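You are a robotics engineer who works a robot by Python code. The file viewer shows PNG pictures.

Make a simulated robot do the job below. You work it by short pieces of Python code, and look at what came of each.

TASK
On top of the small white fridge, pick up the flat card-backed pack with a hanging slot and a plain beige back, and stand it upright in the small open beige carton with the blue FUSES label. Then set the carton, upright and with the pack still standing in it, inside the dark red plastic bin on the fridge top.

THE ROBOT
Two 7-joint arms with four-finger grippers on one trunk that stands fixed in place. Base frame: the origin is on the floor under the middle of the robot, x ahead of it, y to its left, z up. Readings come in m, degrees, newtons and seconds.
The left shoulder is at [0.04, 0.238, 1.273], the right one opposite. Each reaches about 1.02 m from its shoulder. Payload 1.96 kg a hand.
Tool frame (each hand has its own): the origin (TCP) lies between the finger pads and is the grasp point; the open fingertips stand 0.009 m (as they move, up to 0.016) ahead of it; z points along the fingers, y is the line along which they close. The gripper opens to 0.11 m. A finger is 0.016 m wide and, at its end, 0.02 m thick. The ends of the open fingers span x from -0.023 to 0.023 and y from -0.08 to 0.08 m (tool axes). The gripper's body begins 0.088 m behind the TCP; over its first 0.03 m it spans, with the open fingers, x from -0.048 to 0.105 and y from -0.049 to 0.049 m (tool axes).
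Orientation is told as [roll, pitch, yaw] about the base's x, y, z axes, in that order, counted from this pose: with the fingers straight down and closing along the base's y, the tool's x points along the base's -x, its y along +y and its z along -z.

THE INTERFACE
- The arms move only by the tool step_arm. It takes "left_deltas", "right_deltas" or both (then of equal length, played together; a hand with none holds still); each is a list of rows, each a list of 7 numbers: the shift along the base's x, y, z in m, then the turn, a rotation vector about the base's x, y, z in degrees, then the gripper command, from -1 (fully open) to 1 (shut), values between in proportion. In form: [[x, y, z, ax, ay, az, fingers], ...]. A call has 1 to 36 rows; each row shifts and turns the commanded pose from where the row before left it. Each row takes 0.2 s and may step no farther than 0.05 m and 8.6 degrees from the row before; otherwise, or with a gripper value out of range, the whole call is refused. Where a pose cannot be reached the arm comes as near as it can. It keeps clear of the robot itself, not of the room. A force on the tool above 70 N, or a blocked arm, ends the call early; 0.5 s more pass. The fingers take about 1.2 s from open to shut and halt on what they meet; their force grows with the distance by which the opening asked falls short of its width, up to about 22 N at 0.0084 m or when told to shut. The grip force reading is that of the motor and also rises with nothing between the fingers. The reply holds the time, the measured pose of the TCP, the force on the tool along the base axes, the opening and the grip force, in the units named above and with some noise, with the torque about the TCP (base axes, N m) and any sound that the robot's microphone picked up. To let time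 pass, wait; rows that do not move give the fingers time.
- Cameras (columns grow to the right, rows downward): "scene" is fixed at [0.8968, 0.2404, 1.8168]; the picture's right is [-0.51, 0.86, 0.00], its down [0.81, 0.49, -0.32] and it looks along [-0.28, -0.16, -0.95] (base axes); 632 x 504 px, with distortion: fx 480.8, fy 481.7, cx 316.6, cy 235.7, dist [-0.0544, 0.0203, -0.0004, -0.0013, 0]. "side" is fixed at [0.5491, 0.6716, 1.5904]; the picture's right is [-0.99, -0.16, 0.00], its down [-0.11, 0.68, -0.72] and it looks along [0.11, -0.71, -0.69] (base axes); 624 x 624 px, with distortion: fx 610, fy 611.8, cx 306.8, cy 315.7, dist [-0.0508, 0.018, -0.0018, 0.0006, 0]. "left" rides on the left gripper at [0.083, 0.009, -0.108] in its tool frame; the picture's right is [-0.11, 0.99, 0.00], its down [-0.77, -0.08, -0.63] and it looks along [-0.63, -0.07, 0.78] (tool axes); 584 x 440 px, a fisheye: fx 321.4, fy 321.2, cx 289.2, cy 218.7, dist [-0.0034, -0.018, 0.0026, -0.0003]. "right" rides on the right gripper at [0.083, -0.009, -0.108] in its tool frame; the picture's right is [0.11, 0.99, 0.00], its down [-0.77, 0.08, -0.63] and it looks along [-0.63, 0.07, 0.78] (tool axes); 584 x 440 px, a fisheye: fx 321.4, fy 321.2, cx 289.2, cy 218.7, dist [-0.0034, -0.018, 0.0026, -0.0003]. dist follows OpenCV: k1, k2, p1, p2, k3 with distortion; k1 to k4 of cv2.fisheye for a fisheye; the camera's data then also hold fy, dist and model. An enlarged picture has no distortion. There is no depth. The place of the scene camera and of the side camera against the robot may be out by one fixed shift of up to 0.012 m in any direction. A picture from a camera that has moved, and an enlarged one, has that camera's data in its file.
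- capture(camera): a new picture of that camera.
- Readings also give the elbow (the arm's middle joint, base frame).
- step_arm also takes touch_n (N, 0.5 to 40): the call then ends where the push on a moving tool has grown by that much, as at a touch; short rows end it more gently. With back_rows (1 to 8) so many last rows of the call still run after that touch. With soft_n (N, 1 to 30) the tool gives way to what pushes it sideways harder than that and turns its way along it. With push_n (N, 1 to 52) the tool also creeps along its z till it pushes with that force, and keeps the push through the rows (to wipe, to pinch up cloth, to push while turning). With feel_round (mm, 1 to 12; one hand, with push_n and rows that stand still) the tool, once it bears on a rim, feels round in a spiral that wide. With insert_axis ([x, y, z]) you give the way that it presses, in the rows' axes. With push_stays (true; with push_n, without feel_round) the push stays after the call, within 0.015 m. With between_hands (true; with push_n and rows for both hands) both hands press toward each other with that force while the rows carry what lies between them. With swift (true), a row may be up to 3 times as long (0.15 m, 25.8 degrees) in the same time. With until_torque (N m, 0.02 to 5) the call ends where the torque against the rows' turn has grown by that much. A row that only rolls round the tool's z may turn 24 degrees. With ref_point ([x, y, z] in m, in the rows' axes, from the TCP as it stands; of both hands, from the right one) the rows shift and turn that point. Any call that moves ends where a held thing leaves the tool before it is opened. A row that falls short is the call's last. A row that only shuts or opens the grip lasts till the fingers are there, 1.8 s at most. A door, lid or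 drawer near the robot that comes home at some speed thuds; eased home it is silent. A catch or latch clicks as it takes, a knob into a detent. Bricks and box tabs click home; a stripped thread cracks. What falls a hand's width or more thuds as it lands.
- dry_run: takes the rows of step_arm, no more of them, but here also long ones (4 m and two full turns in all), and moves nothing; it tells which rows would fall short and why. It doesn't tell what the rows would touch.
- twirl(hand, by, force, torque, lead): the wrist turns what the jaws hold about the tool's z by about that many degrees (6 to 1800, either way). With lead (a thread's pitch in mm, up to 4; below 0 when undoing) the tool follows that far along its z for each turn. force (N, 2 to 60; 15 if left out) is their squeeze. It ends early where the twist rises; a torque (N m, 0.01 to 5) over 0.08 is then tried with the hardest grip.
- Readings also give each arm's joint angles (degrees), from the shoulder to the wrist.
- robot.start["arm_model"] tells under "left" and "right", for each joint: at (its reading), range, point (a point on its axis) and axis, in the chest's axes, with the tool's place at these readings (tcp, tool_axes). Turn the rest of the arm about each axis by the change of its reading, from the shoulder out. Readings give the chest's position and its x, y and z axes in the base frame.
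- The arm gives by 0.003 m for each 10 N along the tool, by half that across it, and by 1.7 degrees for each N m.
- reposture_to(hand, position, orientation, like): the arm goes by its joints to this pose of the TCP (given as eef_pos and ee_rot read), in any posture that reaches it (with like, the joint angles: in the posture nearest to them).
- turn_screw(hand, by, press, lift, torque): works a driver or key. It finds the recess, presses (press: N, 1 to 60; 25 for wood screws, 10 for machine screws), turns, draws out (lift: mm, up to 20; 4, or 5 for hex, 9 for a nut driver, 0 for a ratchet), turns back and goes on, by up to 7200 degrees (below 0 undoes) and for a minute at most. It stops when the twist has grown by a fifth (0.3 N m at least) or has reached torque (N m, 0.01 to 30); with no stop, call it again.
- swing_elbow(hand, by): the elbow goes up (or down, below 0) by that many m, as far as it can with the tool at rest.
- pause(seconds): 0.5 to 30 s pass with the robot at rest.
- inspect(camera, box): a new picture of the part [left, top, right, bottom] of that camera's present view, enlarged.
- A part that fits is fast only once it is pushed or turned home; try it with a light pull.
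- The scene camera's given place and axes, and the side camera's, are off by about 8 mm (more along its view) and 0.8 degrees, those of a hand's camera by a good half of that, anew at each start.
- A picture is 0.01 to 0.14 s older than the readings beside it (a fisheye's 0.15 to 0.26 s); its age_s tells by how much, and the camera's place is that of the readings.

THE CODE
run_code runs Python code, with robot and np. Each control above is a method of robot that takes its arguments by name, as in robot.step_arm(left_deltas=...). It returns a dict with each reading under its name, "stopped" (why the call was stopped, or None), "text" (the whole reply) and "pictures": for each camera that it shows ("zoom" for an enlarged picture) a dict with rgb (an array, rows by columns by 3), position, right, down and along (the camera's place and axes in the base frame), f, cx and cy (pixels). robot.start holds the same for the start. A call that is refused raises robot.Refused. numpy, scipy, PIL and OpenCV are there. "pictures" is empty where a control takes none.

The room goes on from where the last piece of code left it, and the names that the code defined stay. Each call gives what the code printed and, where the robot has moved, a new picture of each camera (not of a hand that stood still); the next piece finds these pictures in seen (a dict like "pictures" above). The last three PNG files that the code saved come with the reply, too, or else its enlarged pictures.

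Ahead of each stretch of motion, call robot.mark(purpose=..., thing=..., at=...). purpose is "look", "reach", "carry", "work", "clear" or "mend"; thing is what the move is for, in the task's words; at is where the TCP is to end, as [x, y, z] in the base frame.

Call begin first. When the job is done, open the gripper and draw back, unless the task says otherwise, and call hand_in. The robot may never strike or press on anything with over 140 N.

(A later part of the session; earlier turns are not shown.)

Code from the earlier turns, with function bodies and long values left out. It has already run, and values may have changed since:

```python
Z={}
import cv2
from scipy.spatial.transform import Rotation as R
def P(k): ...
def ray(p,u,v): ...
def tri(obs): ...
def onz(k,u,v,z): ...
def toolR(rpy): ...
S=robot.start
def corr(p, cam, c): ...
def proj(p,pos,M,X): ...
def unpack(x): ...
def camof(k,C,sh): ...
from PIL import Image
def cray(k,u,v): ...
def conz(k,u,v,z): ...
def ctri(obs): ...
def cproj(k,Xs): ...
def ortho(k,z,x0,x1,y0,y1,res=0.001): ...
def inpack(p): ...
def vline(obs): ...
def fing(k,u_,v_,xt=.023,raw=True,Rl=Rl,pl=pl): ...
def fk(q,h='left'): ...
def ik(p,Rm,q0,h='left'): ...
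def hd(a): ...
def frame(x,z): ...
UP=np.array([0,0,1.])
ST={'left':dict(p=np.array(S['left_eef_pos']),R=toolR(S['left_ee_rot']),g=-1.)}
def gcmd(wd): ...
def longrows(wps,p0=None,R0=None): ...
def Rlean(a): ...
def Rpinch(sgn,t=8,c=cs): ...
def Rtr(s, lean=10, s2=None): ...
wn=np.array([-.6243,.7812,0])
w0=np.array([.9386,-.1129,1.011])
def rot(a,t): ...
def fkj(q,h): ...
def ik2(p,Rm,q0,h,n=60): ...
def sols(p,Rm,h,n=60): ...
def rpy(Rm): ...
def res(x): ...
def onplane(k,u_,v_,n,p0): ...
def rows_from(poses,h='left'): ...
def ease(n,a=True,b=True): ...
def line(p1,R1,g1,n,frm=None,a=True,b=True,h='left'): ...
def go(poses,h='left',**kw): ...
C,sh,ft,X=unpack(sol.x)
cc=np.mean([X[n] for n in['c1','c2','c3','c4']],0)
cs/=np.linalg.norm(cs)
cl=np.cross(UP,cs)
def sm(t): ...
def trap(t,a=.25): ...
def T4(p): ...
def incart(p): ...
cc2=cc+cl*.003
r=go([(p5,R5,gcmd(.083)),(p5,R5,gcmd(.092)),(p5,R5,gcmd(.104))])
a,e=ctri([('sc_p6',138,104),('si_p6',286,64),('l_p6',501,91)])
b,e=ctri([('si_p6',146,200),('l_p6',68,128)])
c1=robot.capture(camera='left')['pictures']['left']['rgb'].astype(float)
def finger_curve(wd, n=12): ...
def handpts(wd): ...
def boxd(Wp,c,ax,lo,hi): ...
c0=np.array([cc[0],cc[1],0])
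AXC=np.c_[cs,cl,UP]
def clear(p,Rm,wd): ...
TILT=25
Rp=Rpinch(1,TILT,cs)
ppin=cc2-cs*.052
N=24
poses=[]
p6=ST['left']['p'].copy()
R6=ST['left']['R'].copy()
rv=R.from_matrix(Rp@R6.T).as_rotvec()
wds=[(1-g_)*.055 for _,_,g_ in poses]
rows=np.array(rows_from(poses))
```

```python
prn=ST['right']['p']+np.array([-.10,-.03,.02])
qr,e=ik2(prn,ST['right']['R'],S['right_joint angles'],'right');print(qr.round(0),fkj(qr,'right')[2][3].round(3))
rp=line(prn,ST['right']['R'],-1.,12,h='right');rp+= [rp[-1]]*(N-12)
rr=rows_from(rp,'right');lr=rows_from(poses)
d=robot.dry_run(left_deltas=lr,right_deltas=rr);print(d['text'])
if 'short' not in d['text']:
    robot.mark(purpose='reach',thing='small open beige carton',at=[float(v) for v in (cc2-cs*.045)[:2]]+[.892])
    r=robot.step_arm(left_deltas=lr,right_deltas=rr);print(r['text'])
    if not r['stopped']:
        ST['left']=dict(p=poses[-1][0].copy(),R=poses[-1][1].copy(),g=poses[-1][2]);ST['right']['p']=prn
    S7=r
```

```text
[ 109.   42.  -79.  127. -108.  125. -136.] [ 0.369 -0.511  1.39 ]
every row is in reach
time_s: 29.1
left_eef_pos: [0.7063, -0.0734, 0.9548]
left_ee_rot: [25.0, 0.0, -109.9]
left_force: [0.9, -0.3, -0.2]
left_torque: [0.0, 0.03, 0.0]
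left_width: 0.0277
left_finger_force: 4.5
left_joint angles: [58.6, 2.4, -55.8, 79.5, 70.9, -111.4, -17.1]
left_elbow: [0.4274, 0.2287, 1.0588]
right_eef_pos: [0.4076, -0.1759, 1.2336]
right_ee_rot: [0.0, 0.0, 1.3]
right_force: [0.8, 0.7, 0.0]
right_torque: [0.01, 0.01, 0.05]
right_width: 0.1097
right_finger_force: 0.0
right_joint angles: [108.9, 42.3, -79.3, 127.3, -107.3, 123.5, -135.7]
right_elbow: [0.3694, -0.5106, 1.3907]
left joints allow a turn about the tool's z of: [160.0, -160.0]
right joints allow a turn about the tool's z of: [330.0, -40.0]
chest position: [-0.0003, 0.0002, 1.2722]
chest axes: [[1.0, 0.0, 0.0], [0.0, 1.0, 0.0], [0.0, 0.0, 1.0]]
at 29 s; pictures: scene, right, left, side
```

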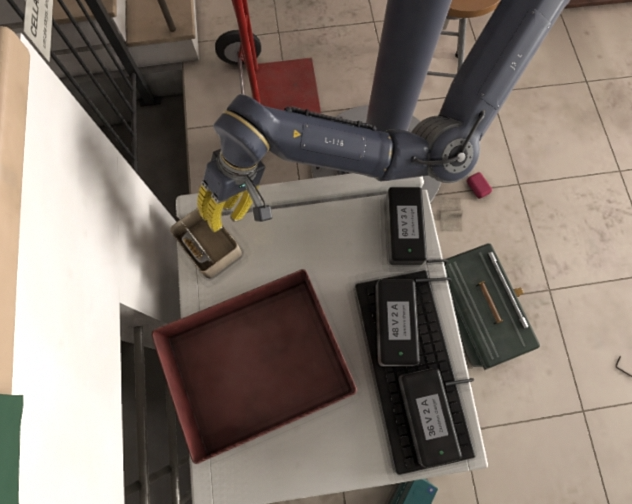

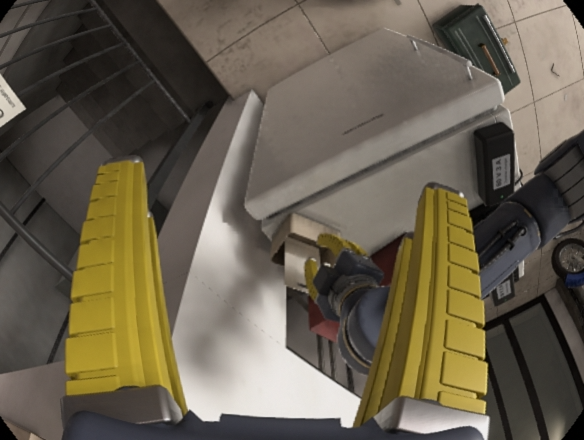

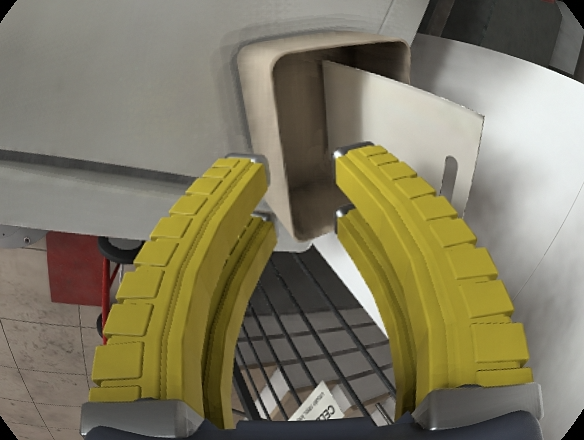

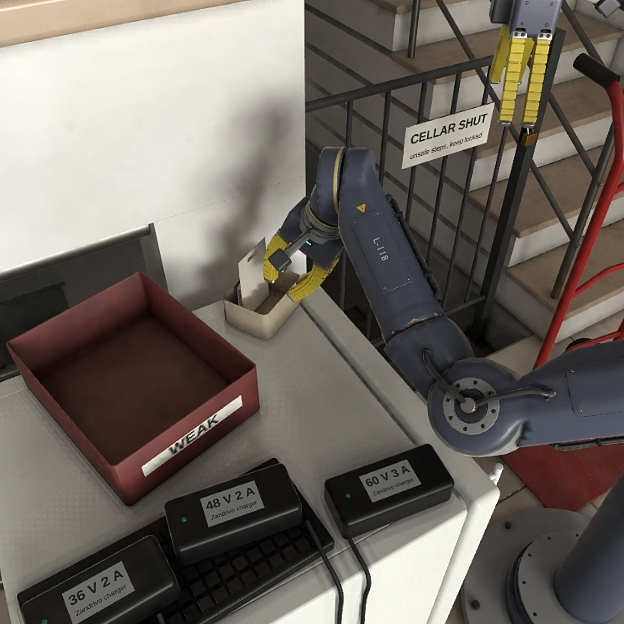

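```python
Z['l_7']=seen['left']
Z['l_f7']=robot.inspect(camera='left',box=[190,120,430,300])
Z['l_c7']=robot.inspect(camera='left',box=[220,15,500,260])
Z['si_7']=robot.inspect(camera='side',box=[215,215,345,345])
```

```text
at 29 s; pictures: 071_zoom.png, 072_zoom.png, 073_zoom.png
```

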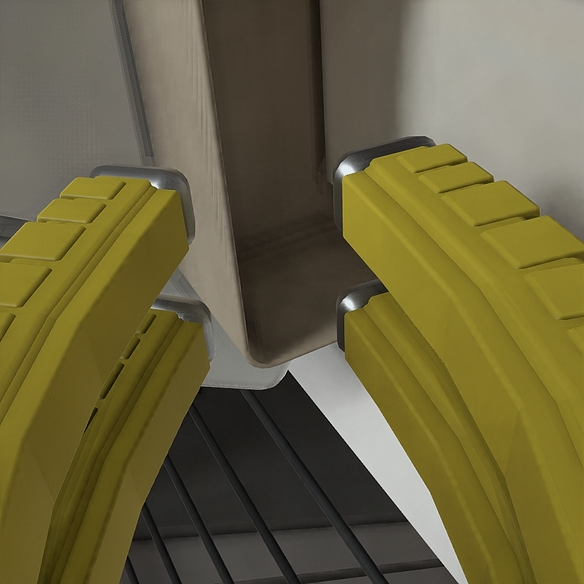

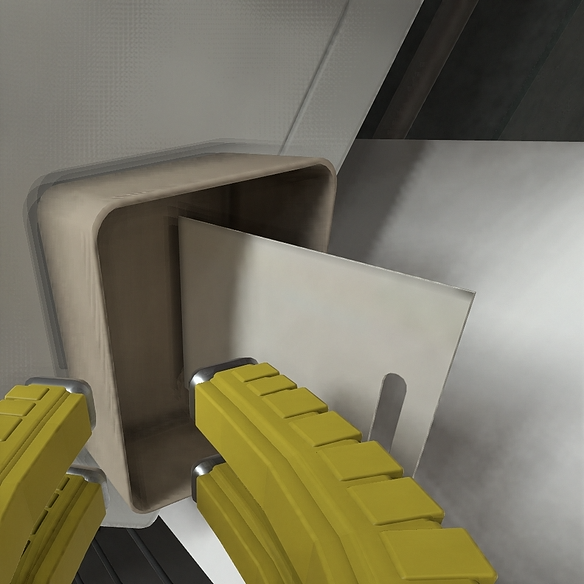

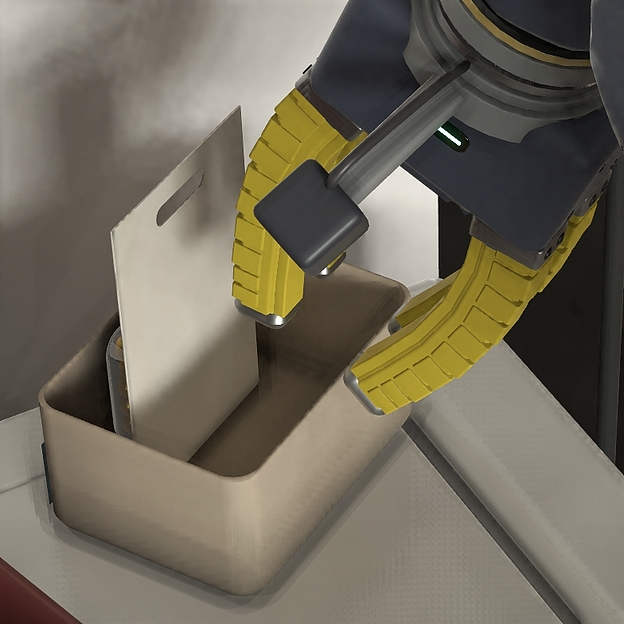

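```python
p7=np.array(S7['left_eef_pos']);R7=toolR(S7['left_ee_rot'])
f=lambda k,u_,v_,xt=.023:fing(k,u_,v_,xt,False,R7,p7)
print('inner +',[f('l_f7',*uv,.0225) for uv in[(343,178),(400,232),(452,287),(490,360)]],[f('l_7',*uv,.0225) for uv in[(412,250),(432,290),(440,330),(440,385)]])
print('inner -',[f('l_f7',*uv,.0225) for uv in[(178,192),(120,265),(70,340),(30,420)]],[f('l_7',*uv,.0225) for uv in[(200,258),(180,310),(171,350),(168,395)]])
print('tip',f('l_f7',335,172,.021),f('l_f7',425,140,.021),f('l_f7',187,180,.021),f('l_f7',95,168,.021))
print('outer +',[f('l_7',*uv) for uv in[(385,147),(432,187),(478,243),(513,292),(528,360)]])
a,b=finger_curve(.0277);print(a.round(4)[::-1][:8]);print(b.round(4)[::-1][:8])
print('near wall rim (outer)',[incart(conz('l_c7',*uv,cc[2])) for uv in[(96,260),(108,370),(126,490)]])
print('+cl rim outer',[incart(conz('l_c7',*uv,cc[2])) for uv in[(150,193),(280,168)]],'far',incart(conz('l_c7',336,205,cc[2])))
print('pack',incart(ctri([('l_c7',475,292),('si_7',111,231)])[0]))
print('base',onplane('l_c7',50,290,cs,cc-cs*.045),onplane('l_c7',150,164,cl,cc+cl*.061))
```

```text
inner + [array([0.0225, 0.0142, 0.0037]), array([ 0.0225,  0.0209, -0.0146]), array([ 0.0225,  0.0254, -0.0291]), array([ 0.0225,  0.0266, -0.0438])] [array([ 0.0225,  0.0291, -0.0487]), array([ 0.0225,  0.0306, -0.0627]), array([ 0.0225,  0.0294, -0.074 ]), array([ 0.0225,  0.0261, -0.0868])]
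inner - [array([ 0.0225, -0.0146,  0.0043]), array([ 0.0225, -0.0221, -0.0169]), array([ 0.0225, -0.0267, -0.0338]), array([ 0.0225, -0.0289, -0.0482])] [array([ 0.0225, -0.0294, -0.0456]), array([ 0.0225, -0.0311, -0.0637]), array([ 0.0225, -0.0308, -0.0752]), array([ 0.0225, -0.0291, -0.0864])]
tip [0.021  0.0133 0.0088] [0.021  0.031  0.0178] [ 0.021  -0.0136  0.0112] [ 0.021  -0.0324  0.0197]
outer + [array([0.023 , 0.0354, 0.0099]), array([ 0.023 ,  0.0447, -0.021 ]), array([ 0.023 ,  0.0494, -0.0495]), array([ 0.023 ,  0.0522, -0.0679]), array([ 0.023 ,  0.0482, -0.0868])]
[[ 0.0083  0.011 ]
 [ 0.014   0.0022]
 [ 0.0181 -0.0055]
 [ 0.0221 -0.0152]
 [ 0.0247 -0.0235]
 [ 0.0265 -0.032 ]
 [ 0.0278 -0.0424]
 [ 0.0281 -0.0511]]
[[ 0.0254  0.0232]
 [ 0.0328  0.0129]
 [ 0.0381  0.0038]
 [ 0.0436 -0.0077]
 [ 0.0472 -0.0177]
 [ 0.05   -0.0281]
 [ 0.0521 -0.0408]
 [ 0.053  -0.0515]]
near wall rim (outer) [array([-0.0444,  0.0495,  0.9119]), array([-0.0455,  0.0146,  0.9119]), array([-0.045 , -0.0392,  0.9119])]
+cl rim outer [array([-0.0255,  0.0636,  0.9119]), array([0.0197, 0.063 , 0.9119])] far [0.0447 0.0486 0.9119]
pack [0.0129 0.0449 0.9882]
base [ 0.72154175 -0.05519011  0.85361599] [ 0.78871804 -0.04298227  0.83419428]
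at 29 s; pictures: none, as the robot has not moved
```

```python
TILT=22;Rp=Rpinch(1,TILT,cs)
pk=cc2-cs*.0457;pk[2]=.889
g7=ST['left']['g']
robot.mark(purpose='reach',thing='small open beige carton',at=[float(v) for v in pk])
r=go(line(pk+UP*.012,Rp,gcmd(.021),6))
if not r['stopped']:
    r=go(line(pk,Rp,gcmd(.021),3,a=False,b=False),touch_n=4)
```

```text
stopped: None t 30.8 {'eef_pos': [0.712, -0.0761, 0.9005], 'ee_rot': [21.9, 0.2, -109.9], 'force': [0.0, 0.1, 0.2], 'torque': [-0.02, -0.03, 0.01], 'width': 0.023, 'finger_force': 4.5, 'joint angles': [56.8, 0.9, -57.2, 72.2, 67.6, -105.2, -22.6], 'elbow': [0.4209, 0.2152, 1.0441]}
["left joints allow a turn about the tool's z of: [150.0, -160.0]"]
stopped: None t 31.8 {'eef_pos': [0.7126, -0.0757, 0.8876], 'ee_rot': [21.9, 0.3, -109.9], 'force': [0.3, 0.3, 0.0], 'torque': [0.0, -0.02, -0.01], 'width': 0.023, 'finger_force': 3.9, 'joint angles': [56.1, 0.8, -57.7, 71.2, 66.2, -103.2, -23.8], 'elbow': [0.4201, 0.2186, 1.0403]}
["left joints allow a turn about the tool's z of: [150.0, -160.0]"]
at 32 s; pictures: scene, left, side
```

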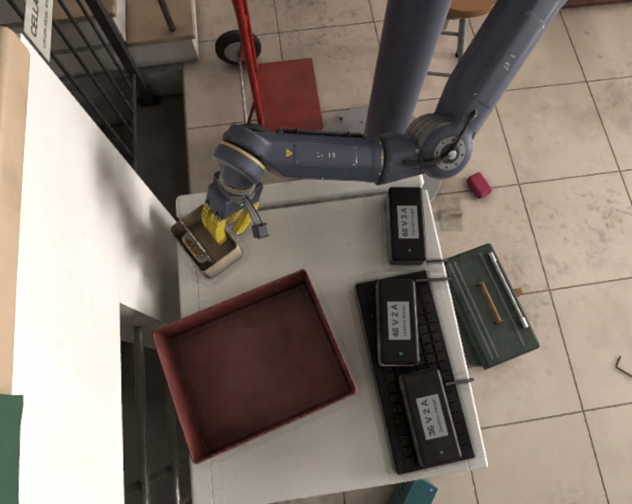

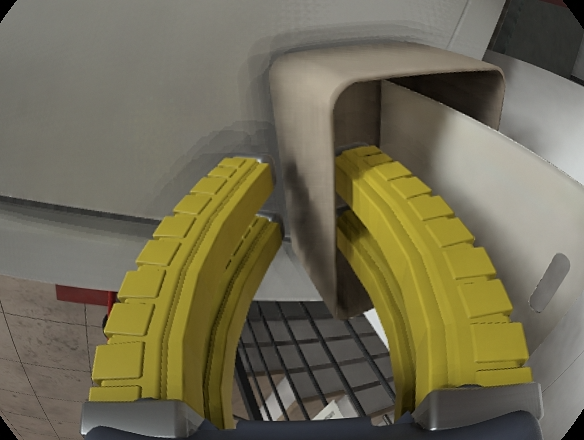

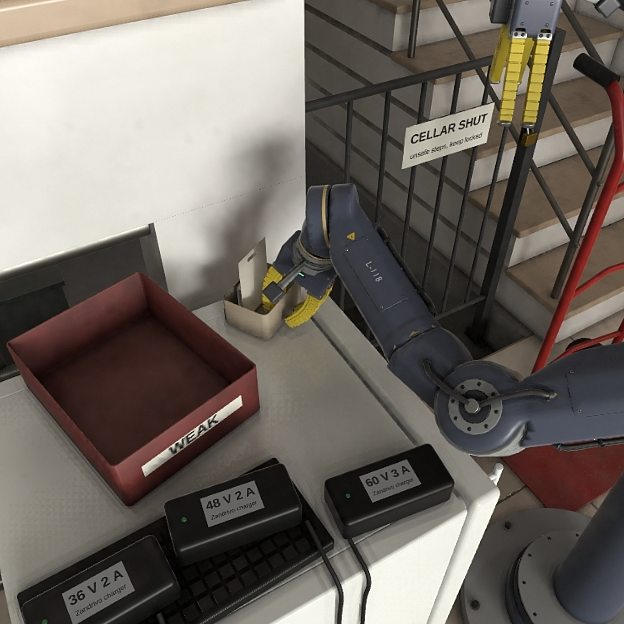

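```python
S8=r;Z['l_8']=seen['left'];Z['si_8']=seen['side'];Z['sc_8']=seen['scene']
Z['l_c8']=robot.inspect(camera='left',box=[230,40,440,330])
print('rim',[incart(conz('l_8',*uv,cc[2])) for uv in[(333,120),(334,200),(336,300)]])
p8=np.array(r['left_eef_pos']);R8=toolR(r['left_ee_rot']);print('tip meeting point',incart(p8+R8[:,2]*.004))
```

```text
rim [array([-0.0451,  0.0525,  0.9119]), array([-0.046 ,  0.0248,  0.9119]), array([-0.046 , -0.0299,  0.9119])]
tip meeting point [-0.0449  0.0042  0.8839]
at 32 s; pictures: 077_zoom.png
```

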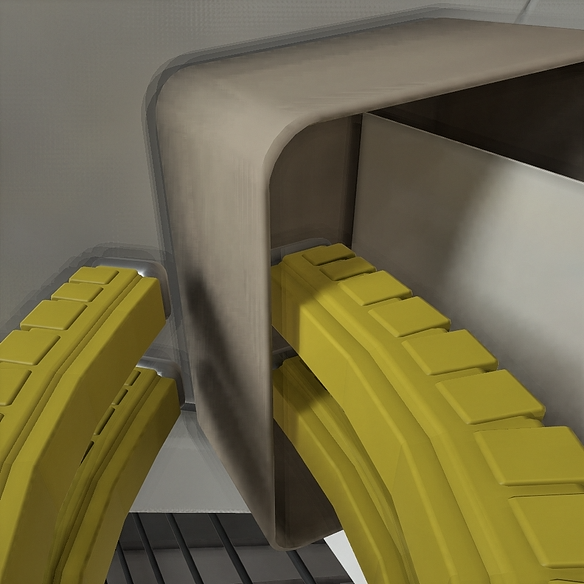

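```python
r=go([(pk,Rp,gcmd(x)) for x in(.015,.010,.006,.002)]+[(pk,Rp,1.)]);S9=r
Z['l_c9']=robot.inspect(camera='left',box=[230,40,440,330])
Z['si_9']=robot.inspect(camera='side',box=[215,215,345,345])
```

```text
stopped: None t 34.0 {'eef_pos': [0.7124, -0.0764, 0.8887], 'ee_rot': [22.0, 0.1, -109.9], 'force': [1.3, 0.2, 1.0], 'mean force': [-0.28, -0.02, 0.02], 'torque': [0.02, 0.08, -0.01], 'width': 0.0029, 'finger_force': 19.6, 'joint angles': [56.2, 0.8, -57.6, 71.1, 66.4, -103.4, -23.8], 'elbow': [0.4177, 0.213, 1.0416]}
["left joints allow a turn about the tool's z of: [150.0, -160.0]"]
at 34 s; pictures: scene, left, side, 079_zoom.png, 080_zoom.png
```

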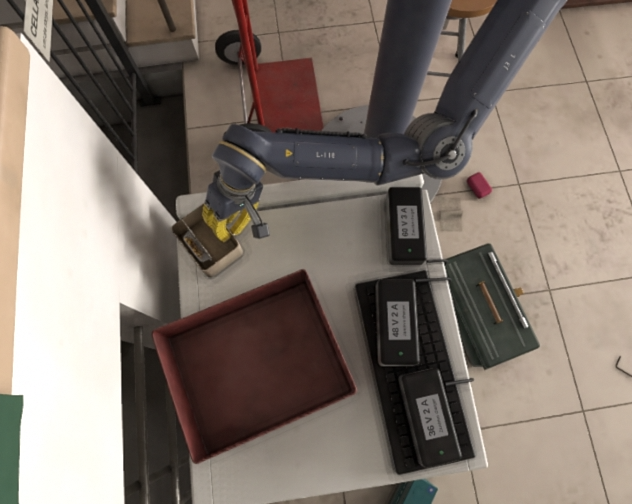

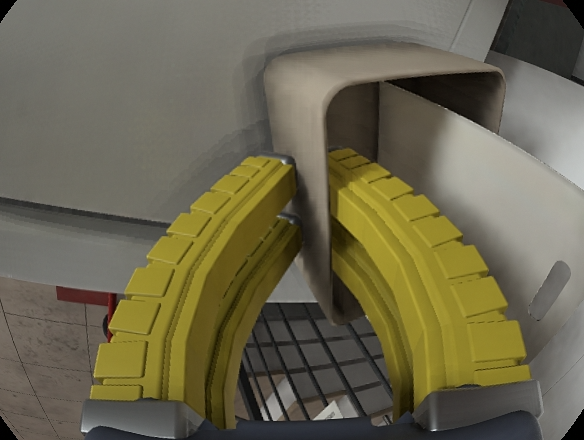

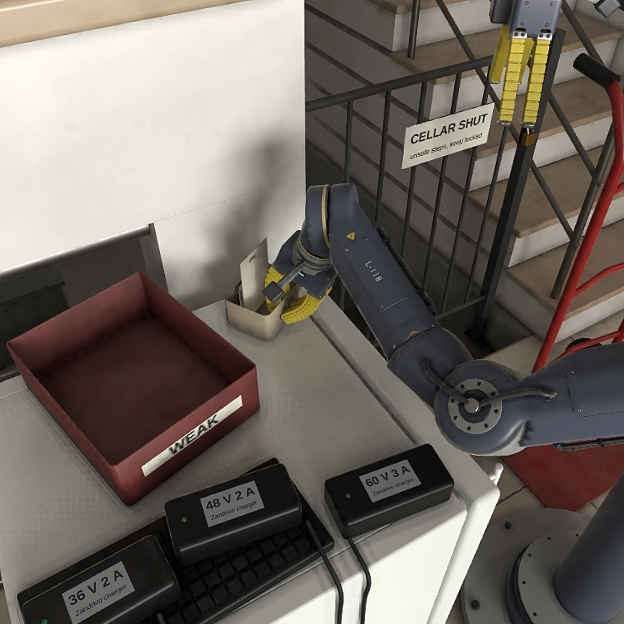

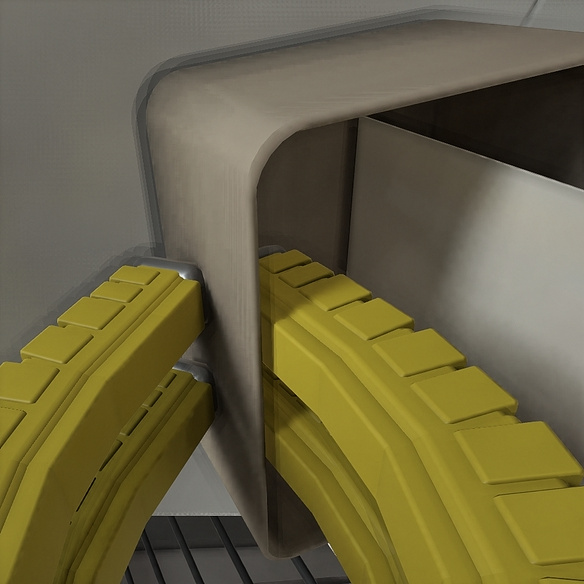

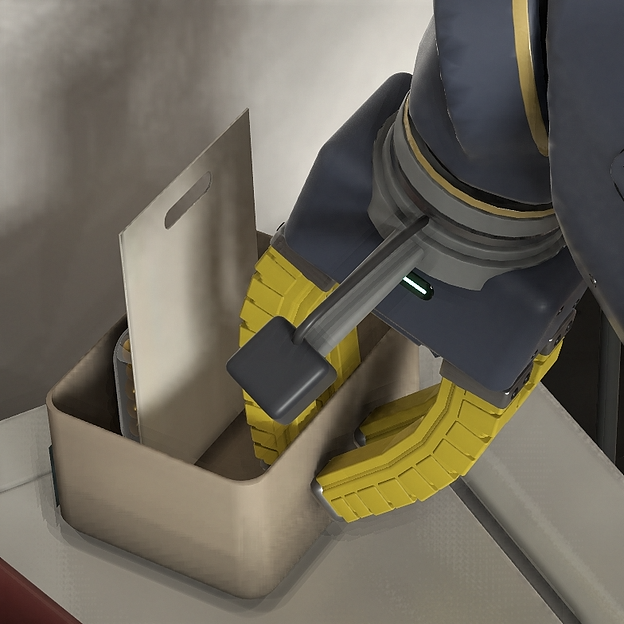

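```python
e1=X['b2']-X['b1']+X['b3']-X['b4'];e1[2]=0;e1/=np.linalg.norm(e1);e2=np.cross(UP,e1)
pb=X['b1']+e1*.105+e2*.10;pb[2]=.893
print(e1,e2,pb)
robot.mark(purpose='carry',thing='small open beige carton',at=[float(v) for v in pb])
r=go(line(pk+UP*.05,Rp,1.,8));S10=r
Z['si_10']=robot.inspect(camera='side',box=[205,185,345,325])
Z['sc_10']=robot.inspect(camera='scene',box=[150,180,270,290])
```

```text
[ 0.80745084 -0.58993486  0.        ] [ 0.58993486  0.80745084 -0.        ] [0.86134134 0.13493819 0.893     ]
stopped: None t 36.0 {'eef_pos': [0.713, -0.076, 0.9382], 'ee_rot': [22.0, 0.1, -109.9], 'force': [-0.3, 0.9, -1.5], 'torque': [0.01, 0.06, -0.01], 'width': 0.0025, 'finger_force': 19.3, 'joint angles': [59.1, 1.0, -56.1, 74.4, 71.8, -110.5, -19.4], 'elbow': [0.4321, 0.2177, 1.0624]}
["left joints allow a turn about the tool's z of: [150.0, -170.0]"]
at 36 s; pictures: scene, left, side, 083_zoom.png, 084_zoom.png
```

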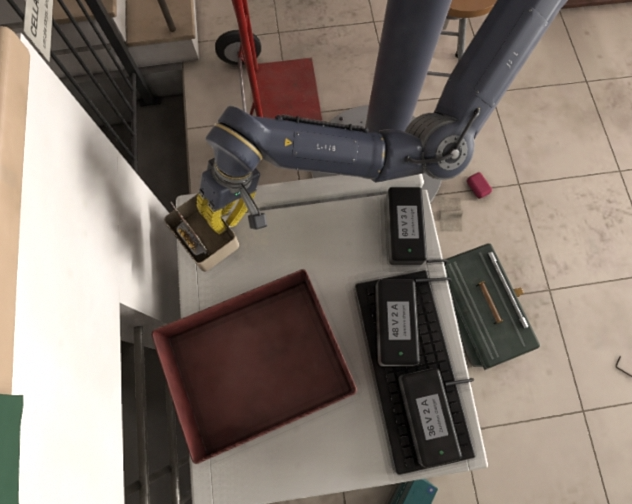

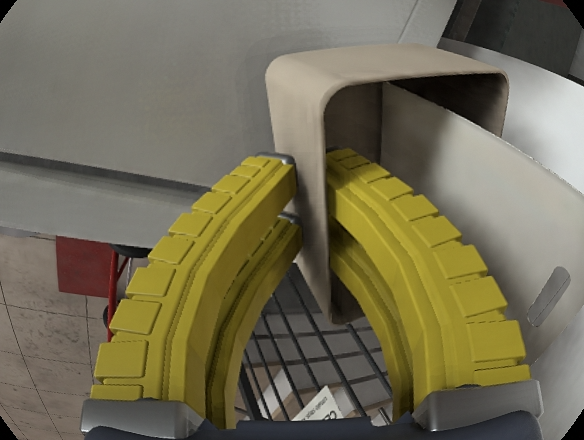

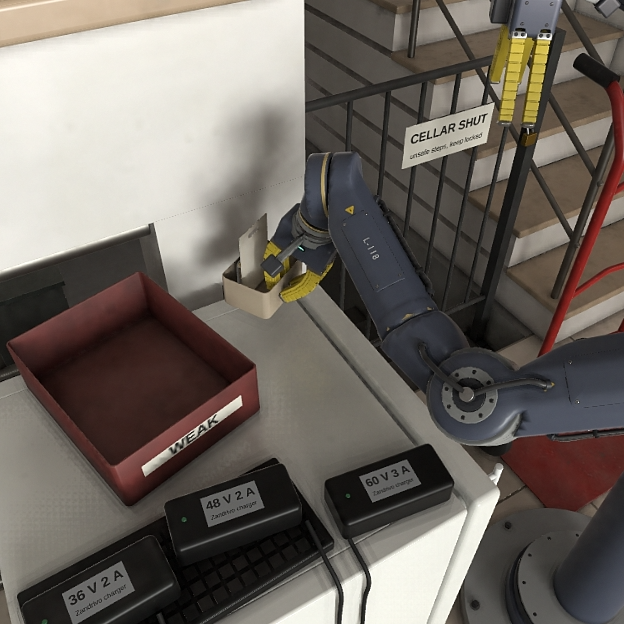

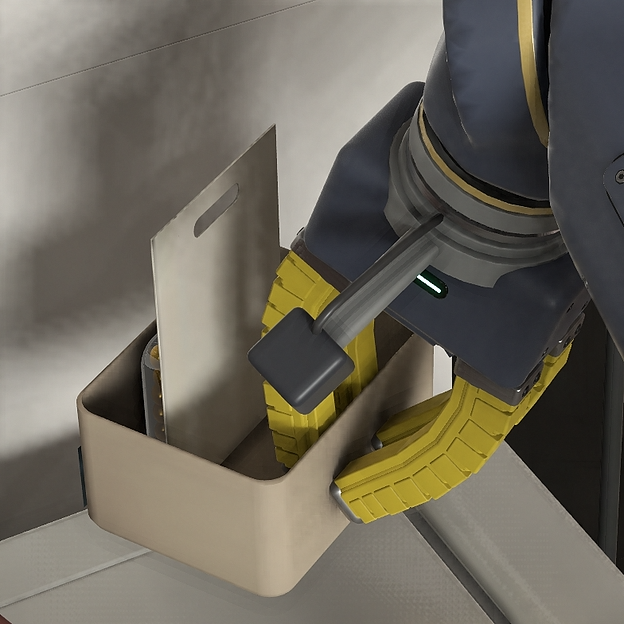

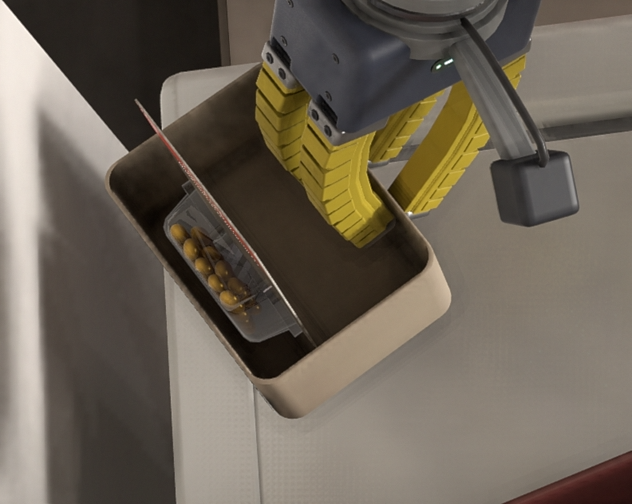

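```python
a=ctri([('sc_10',135,99),('si_10',275,124)]);print('pack top',incart(a[0]),a[1])
k3=ctri([('sc_10',266,381),('si_10',78,398)]);k4=ctri([('sc_10',430,253),('si_10',270,482)]);print('c3',incart(k3[0]),k3[1],'c4',incart(k4[0]),k4[1])
Z['l_10']=seen['left'];Z['l_9']=S9['pictures']['left'] if 'left' in S9['pictures'] else None
for k,uv in[('l_8',(549,283)),('l_10',(548,296))]:
    print(k,incart(onplane(k,*uv,cl,cc+cl*.004)))
print('slot at grasp',incart(onplane('l_9',549,290,cl,cc+cl*.004)) if Z['l_9'] else None)
Rb=Rpinch(1,20,e1)
N=30;p10=ST['left']['p'].copy();R10=ST['left']['R'].copy();rv=R.from_matrix(Rb@R10.T).as_rotvec();poses=[]
ztop=1.03;zend=.908
for i in range(1,N+1):
    sx=sm((i-4)/17);z=p10[2]+(ztop-p10[2])*sm(i/9)+(zend-ztop)*sm((i-18)/12)
    p=p10+(pb-p10)*sx;p[2]=z;poses.append((p,R.from_rotvec(rv*sm(i/20)).as_matrix()@R10,1.))
cart=np.array([cc2+cs*(a_-.003)+cl*b_+UP*(z_-cc[2]) for a_ in np.linspace(-.045,.045,7) for b_ in np.linspace(-.06,.06,9) for z_ in(.853,.88,.912)]);cartT=(cart-pk)@Rp
b0=np.array([X['b1'][0],X['b1'][1],0]);AXB=np.c_[e1,e2,UP];L1=(X['b2']-X['b1'])@e1;L2=(X['b4']-X['b1'])@e2;print(L1,L2)
def bind(Wp):return min(boxd(Wp,b0,AXB,lo,hi) for lo,hi in[([-.003,-.003,.85],[L1,.003,.953]),([-.003,-.003,.85],[.003,L2,.953]),([L1-.003,0,.85],[L1+.003,L2,.953]),([0,L2-.003,.85],[L1,L2+.003,.953])])
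for p,Rm,_ in poses[1::2]+[(pb,Rb,1)]:print(p.round(3),'carton-bin',round(bind(p+cartT@Rm.T),3),'hand-bin',round(bind(p+handpts(.022)@Rm.T),3),'wall',round(((p+cartT@Rm.T-w0)@wn).min(),3))
pp_=np.array([p10]+[p for p,_,_ in poses]);print('max acc',np.abs(np.diff(pp_,2,axis=0)).max(0)/.04)
print(robot.dry_run(left_deltas=rows_from(poses+[(pb-UP*.008,Rb,1.)]))['text'])
```

```text
pack top [ 0.0094 -0.0398  1.0362] [0.0, 0.0]
c3 [0.0364 0.0585 0.9671] [0.1, 0.1] c4 [-0.0455  0.0557  0.9609] [1.7, 1.7]
l_8 [0.0146 0.004  0.9704]
l_10 [0.0094 0.004  1.0237]
slot at grasp None
0.2921574651657288 0.2344174441866252
[ 0.713 -0.077  0.95 ] carton-bin 0.074 hand-bin 0.097 wall 0.063
[ 0.713 -0.077  0.977] carton-bin 0.076 hand-bin 0.116 wall 0.063
[ 0.719 -0.069  1.006] carton-bin 0.07 hand-bin 0.124 wall 0.066
[ 0.734 -0.047  1.027] carton-bin 0.058 hand-bin 0.109 wall 0.074
[ 0.755 -0.016  1.03 ] carton-bin 0.041 hand-bin 0.077 wall 0.085
[0.781 0.02  1.03 ] carton-bin 0.039 hand-bin 0.05 wall 0.098
[0.807 0.057 1.03 ] carton-bin 0.039 hand-bin 0.048 wall 0.112
[0.83  0.091 1.03 ] carton-bin 0.038 hand-bin 0.052 wall 0.125
[0.849 0.117 1.03 ] carton-bin 0.041 hand-bin 0.071 wall 0.134
[0.86  0.133 1.021] carton-bin 0.045 hand-bin 0.081 wall 0.14
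[0.861 0.135 0.998] carton-bin 0.038 hand-bin 0.07 wall 0.141
[0.861 0.135 0.969] carton-bin 0.037 hand-bin 0.053 wall 0.141
[0.861 0.135 0.94 ] carton-bin 0.037 hand-bin 0.039 wall 0.141
[0.861 0.135 0.917] carton-bin 0.037 hand-bin 0.032 wall 0.141
[0.861 0.135 0.908] carton-bin 0.037 hand-bin 0.029 wall 0.141
[0.861 0.135 0.893] carton-bin 0.037 hand-bin 0.026 wall 0.141
max acc [0.06801442 0.09709253 0.13106996]
every row is in reach
at 36 s; pictures: scene, side
```

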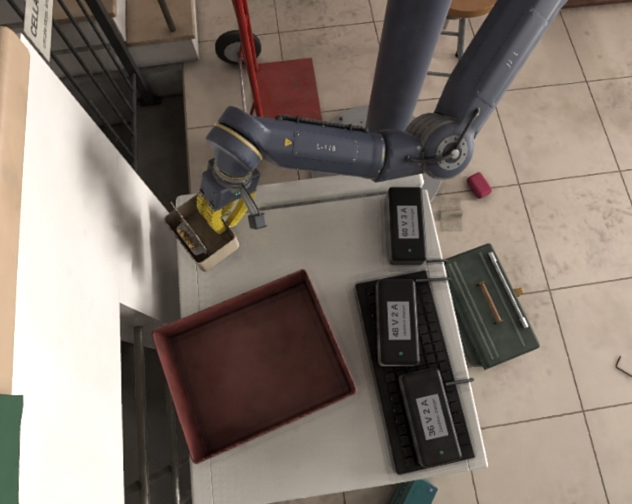

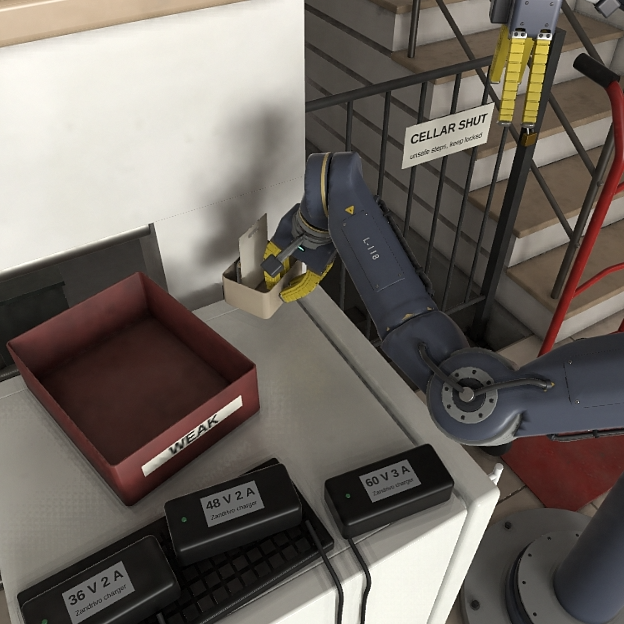

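```python
Rb=Rpinch(1,19.5,e1);poses=[]
h0=np.degrees(np.arctan2(cs[1],cs[0]));h1=np.degrees(np.arctan2(e1[1],e1[0]))
for i in range(1,N+1):
    sx=sm((i-4)/17);z=p10[2]+(ztop-p10[2])*sm(i/9)+(zend-ztop)*sm((i-18)/12)
    p=p10+(pb-p10)*sx;p[2]=z;poses.append((p,Rpinch(1,22-2.5*sm(i/6),hd(h0+(h1-h0)*sm(i/20))),1.))
d=robot.dry_run(left_deltas=rows_from(poses+[(pb-UP*.008,Rb,1.)]))['text'];print(d)
if 'short' not in d:
    robot.mark(purpose='carry',thing='small open beige carton',at=[float(v) for v in pb])
    r=go(poses);S11=r
    Z['sc_11']=robot.inspect(camera='scene',box=[190,260,370,420])
```

```text
every row is in reach
stopped: None t 42.4 {'eef_pos': [0.8607, 0.1364, 0.908], 'ee_rot': [19.7, 0.4, -125.7], 'force': [-0.8, -1.1, -1.5], 'torque': [0.07, 0.07, 0.02], 'width': 0.0025, 'finger_force': 19.1, 'joint angles': [68.9, 5.5, -44.6, 31.9, 74.6, -87.1, -84.5], 'elbow': [0.4621, 0.2585, 1.1337]}
["left joints allow a turn about the tool's z of: [80.0, -260.0]"]
at 42 s; pictures: scene, left, side, 090_zoom.png
```

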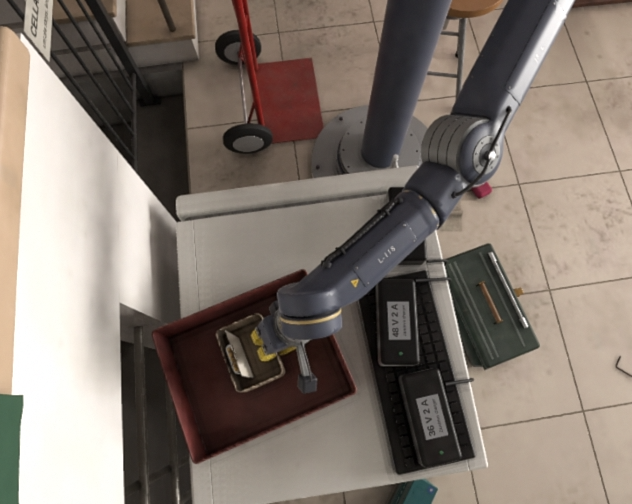

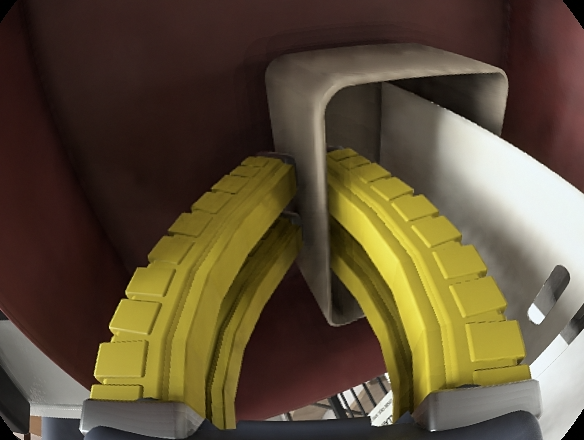

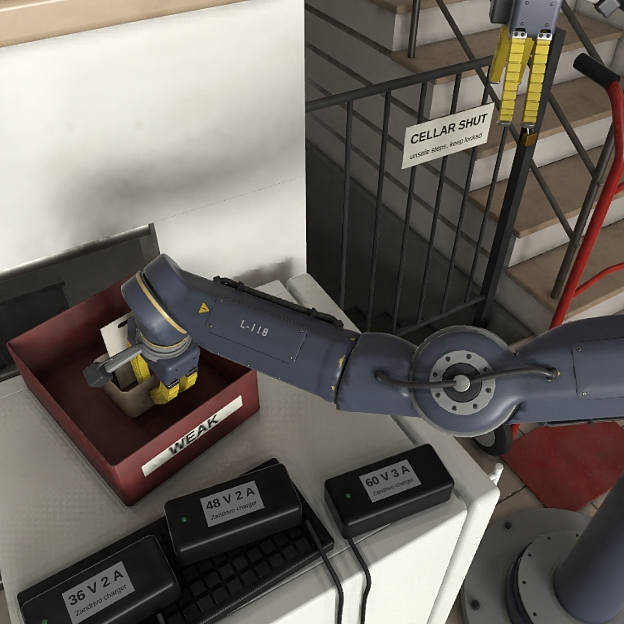

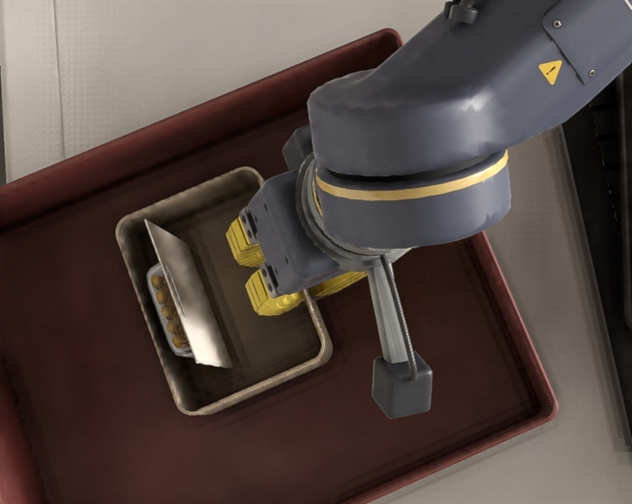

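```python
pz=pb.copy();pz[2]=.886
r=go(line(pz,Rb,1.,9,a=False,b=False),touch_n=2.5);S12=r
```

```text
stopped: stopped in row 9 (left hand): the force on the tool changed by as much as was asked; the commanded pose now lies on the row's line, as far along as the tool got t 44.7 {'eef_pos': [0.8601, 0.1363, 0.8926], 'ee_rot': [19.7, 0.4, -125.7], 'force': [-0.2, 0.0, 0.0], 'torque': [0.07, 0.06, -0.02], 'width': 0.0029, 'finger_force': 18.7, 'joint angles': [68.7, 4.6, -44.6, 29.0, 73.6, -84.4, -87.0], 'elbow': [0.4613, 0.249, 1.1336]}
["left joints allow a turn about the tool's z of: [80.0, -260.0]", "stopped in row 9 (left hand): the force on the tool changed by as much as was asked; the commanded pose now lies on the row's line, as far along as the tool got"]
at 45 s; pictures: scene, left, side
```

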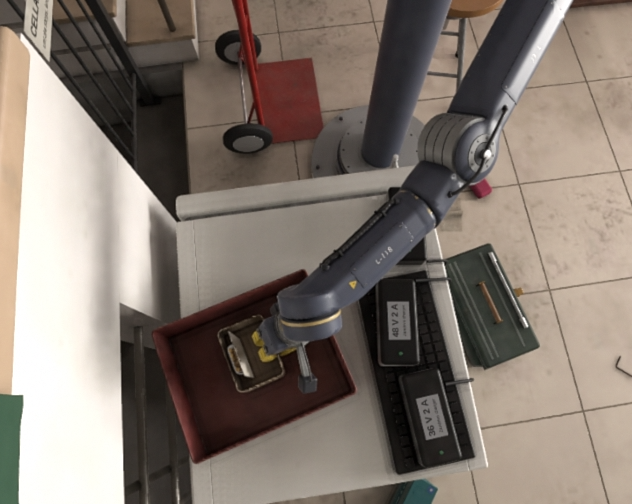

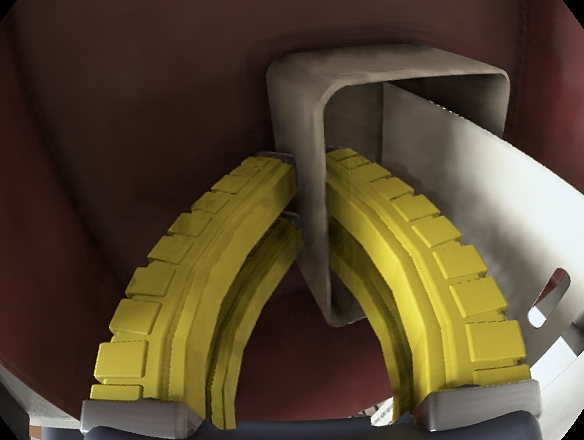

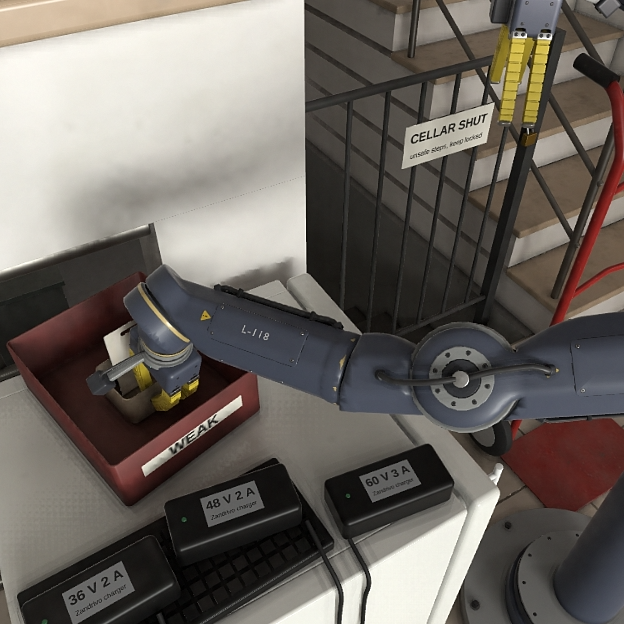

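```python
p12=ST['left']['p'].copy();R12=ST['left']['R'].copy()
pfin=np.array([.72,.21,1.12])
robot.mark(purpose='clear',thing='small open beige carton',at=[float(v) for v in pfin])
r=go([(p12,R12,gcmd(x)) for x in(.006,.014,.023)]);S13=r
```

```text
stopped: None t 46.1 {'eef_pos': [0.8601, 0.1362, 0.8927], 'ee_rot': [19.6, 0.4, -125.7], 'force': [-0.9, 0.0, 0.1], 'mean force': [0.13, -0.2, 0.01], 'torque': [-0.02, 0.0, 0.01], 'width': 0.0251, 'finger_force': 4.2, 'joint angles': [68.7, 4.6, -44.6, 28.8, 73.6, -84.4, -87.0], 'elbow': [0.4629, 0.2468, 1.1339]}
["left joints allow a turn about the tool's z of: [80.0, -260.0]"]
at 46 s; pictures: scene, left, side
```

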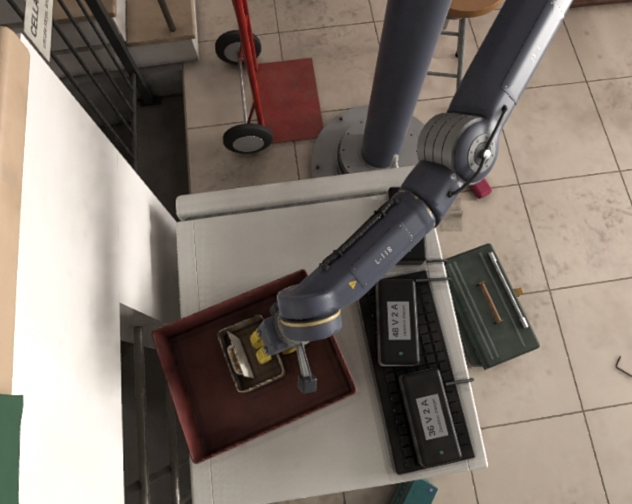

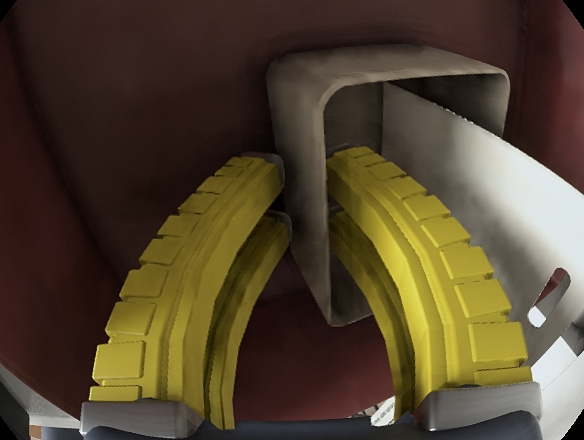

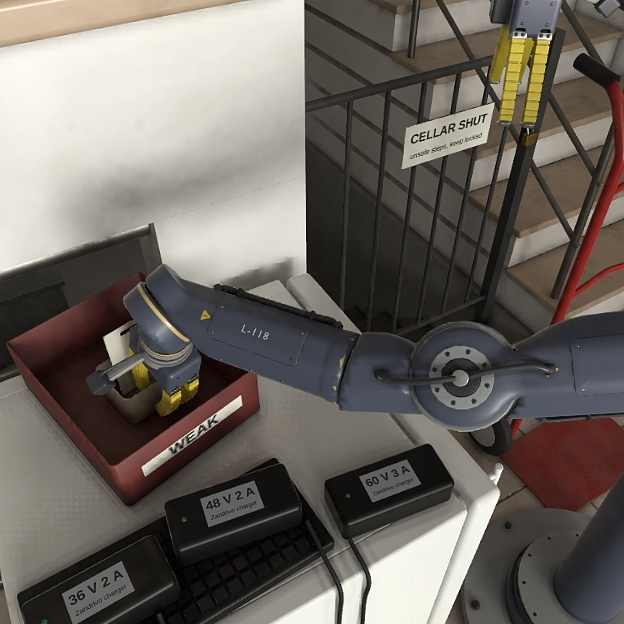

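```python
pfin=np.array([.66,.22,1.12]);N=20;poses=[]
for i in range(1,N+1):
    sx=sm((i-7)/13);p=p12+(pfin-p12)*np.array([sx,sx,sm(i/N)]);poses.append((p,R12,gcmd(.023) if i<13 else -1.))
print([(round(p[2],3),round(bind(p+handpts(.025 if i<13 else .11)@Rm.T),3)) for i,(p,Rm,_) in enumerate(poses)])
d=robot.dry_run(left_deltas=rows_from(poses))['text'];print(d)
if 'short' not in d and min(bind(p+handpts(.025 if i<13 else .11)@Rm.T) for i,(p,Rm,_) in enumerate(poses))>.015:
    robot.mark(purpose='clear',thing='small open beige carton',at=[float(v) for v in pfin])
    r=go(poses);S14=r
    Z['sc_14']=robot.inspect(camera='scene',box=[190,290,320,410])
    Z['si_14']=robot.inspect(camera='side',box=[60,300,200,440])
```

```text
[(np.float64(0.894), np.float64(0.025)), (np.float64(0.899), np.float64(0.026)), (np.float64(0.906), np.float64(0.027)), (np.float64(0.916), np.float64(0.03)), (np.float64(0.928), np.float64(0.033)), (np.float64(0.942), np.float64(0.038)), (np.float64(0.957), np.float64(0.045)), (np.float64(0.973), np.float64(0.05)), (np.float64(0.989), np.float64(0.052)), (np.float64(1.006), np.float64(0.053)), (np.float64(1.023), np.float64(0.055)), (np.float64(1.04), np.float64(0.059)), (np.float64(1.056), np.float64(0.073)), (np.float64(1.071), np.float64(0.11)), (np.float64(1.084), np.float64(0.135)), (np.float64(1.096), np.float64(0.154)), (np.float64(1.106), np.float64(0.165)), (np.float64(1.114), np.float64(0.175)), (np.float64(1.118), np.float64(0.182)), (np.float64(1.12), np.float64(0.184))]
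every row is in reach
stopped: None t 50.5 {'eef_pos': [0.6614, 0.2201, 1.1203], 'ee_rot': [19.7, 0.4, -126.0], 'force': [0.4, 0.0, 0.7], 'torque': [-0.01, 0.02, -0.02], 'width': 0.11, 'finger_force': 0.1, 'joint angles': [69.5, 36.8, -47.9, 99.8, 116.4, -127.9, -29.4], 'elbow': [0.3923, 0.485, 1.1665]}
["left joints allow a turn about the tool's z of: [160.0, -210.0]"]
at 50 s; pictures: scene, left, side, 098_zoom.png, 099_zoom.png
```

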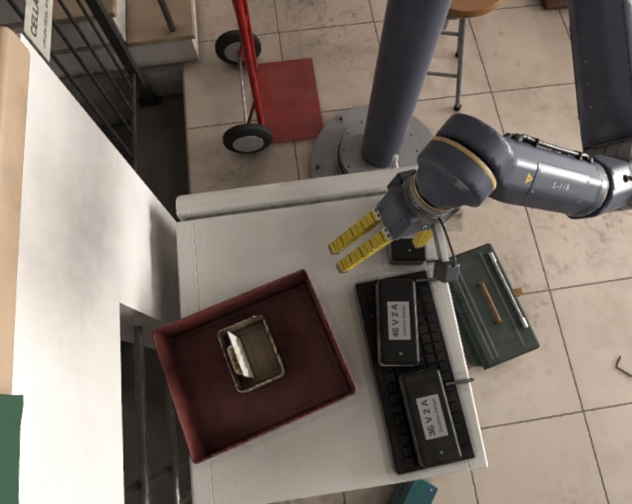

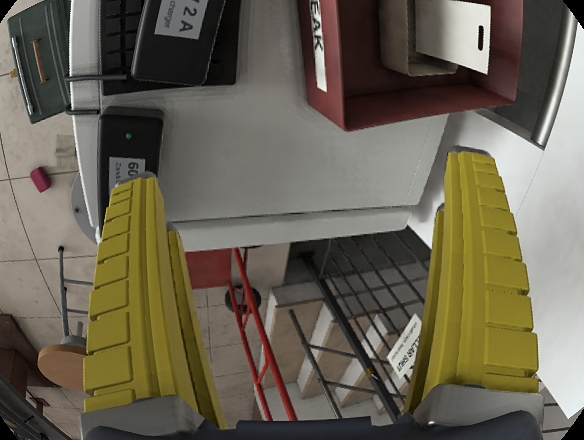

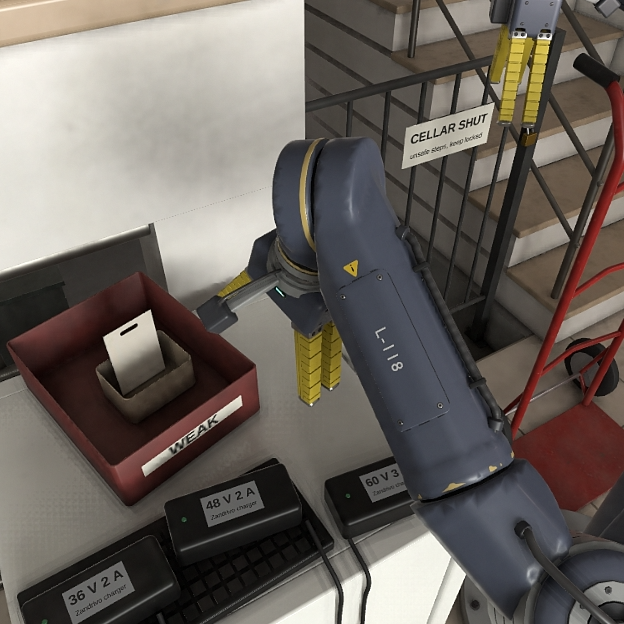

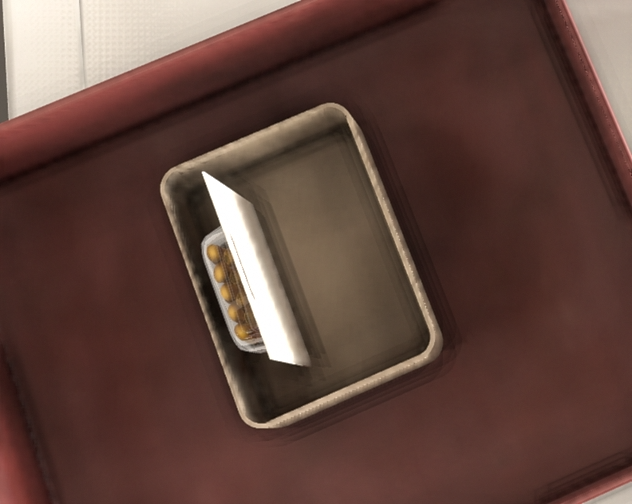

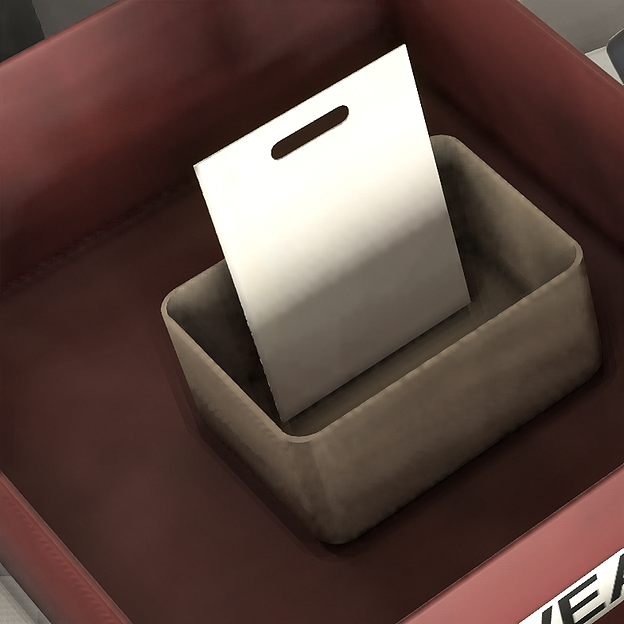

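```python
tp=ctri([('sc_14',271,359),('si_14',194,166)])[0];bt=ctri([('sc_14',309,366),('si_14',284,421)])[0]
tp2=ctri([('sc_14',202,171),('si_14',405,44)])[0];bt2=ctri([('sc_14',252,204),('si_14',470,302)])[0]
for a,b in[(tp,bt),(tp2,bt2)]:
    v=a-b;print(a.round(3),b.round(3),'lean',np.degrees(np.arccos(v[2]/np.linalg.norm(v))).round(1))
for o in[[('sc_14',340,105),('si_14',582,250)],[('sc_14',163,180),('si_14',440,136)],[('sc_14',252,425),('si_14',163,303)],[('sc_14',439,352),('si_14',301,439)]]:
    p=ctri(o)[0];print('rim in bin axes',((p-b0)@AXB).round(3))
a=S['pictures']['scene']['rgb'];b=robot.capture(camera='scene')['pictures']['scene']['rgb']
c=S['pictures']['side']['rgb'];d=seen['side']['rgb']
Image.fromarray((a//2+b//2)).save('a.png');Image.fromarray((c//2+d//2)).save('b.png')
```

```text
[0.932 0.13  0.988] [0.932 0.129 0.857] lean 0.5
[0.885 0.065 0.988] [0.884 0.066 0.858] lean 0.6
rim in bin axes [0.106 0.04  0.918]
rim in bin axes [0.191 0.04  0.914]
rim in bin axes [0.191 0.154 0.914]
rim in bin axes [0.105 0.156 0.917]
at 50 s; pictures: a.png, b.png
```

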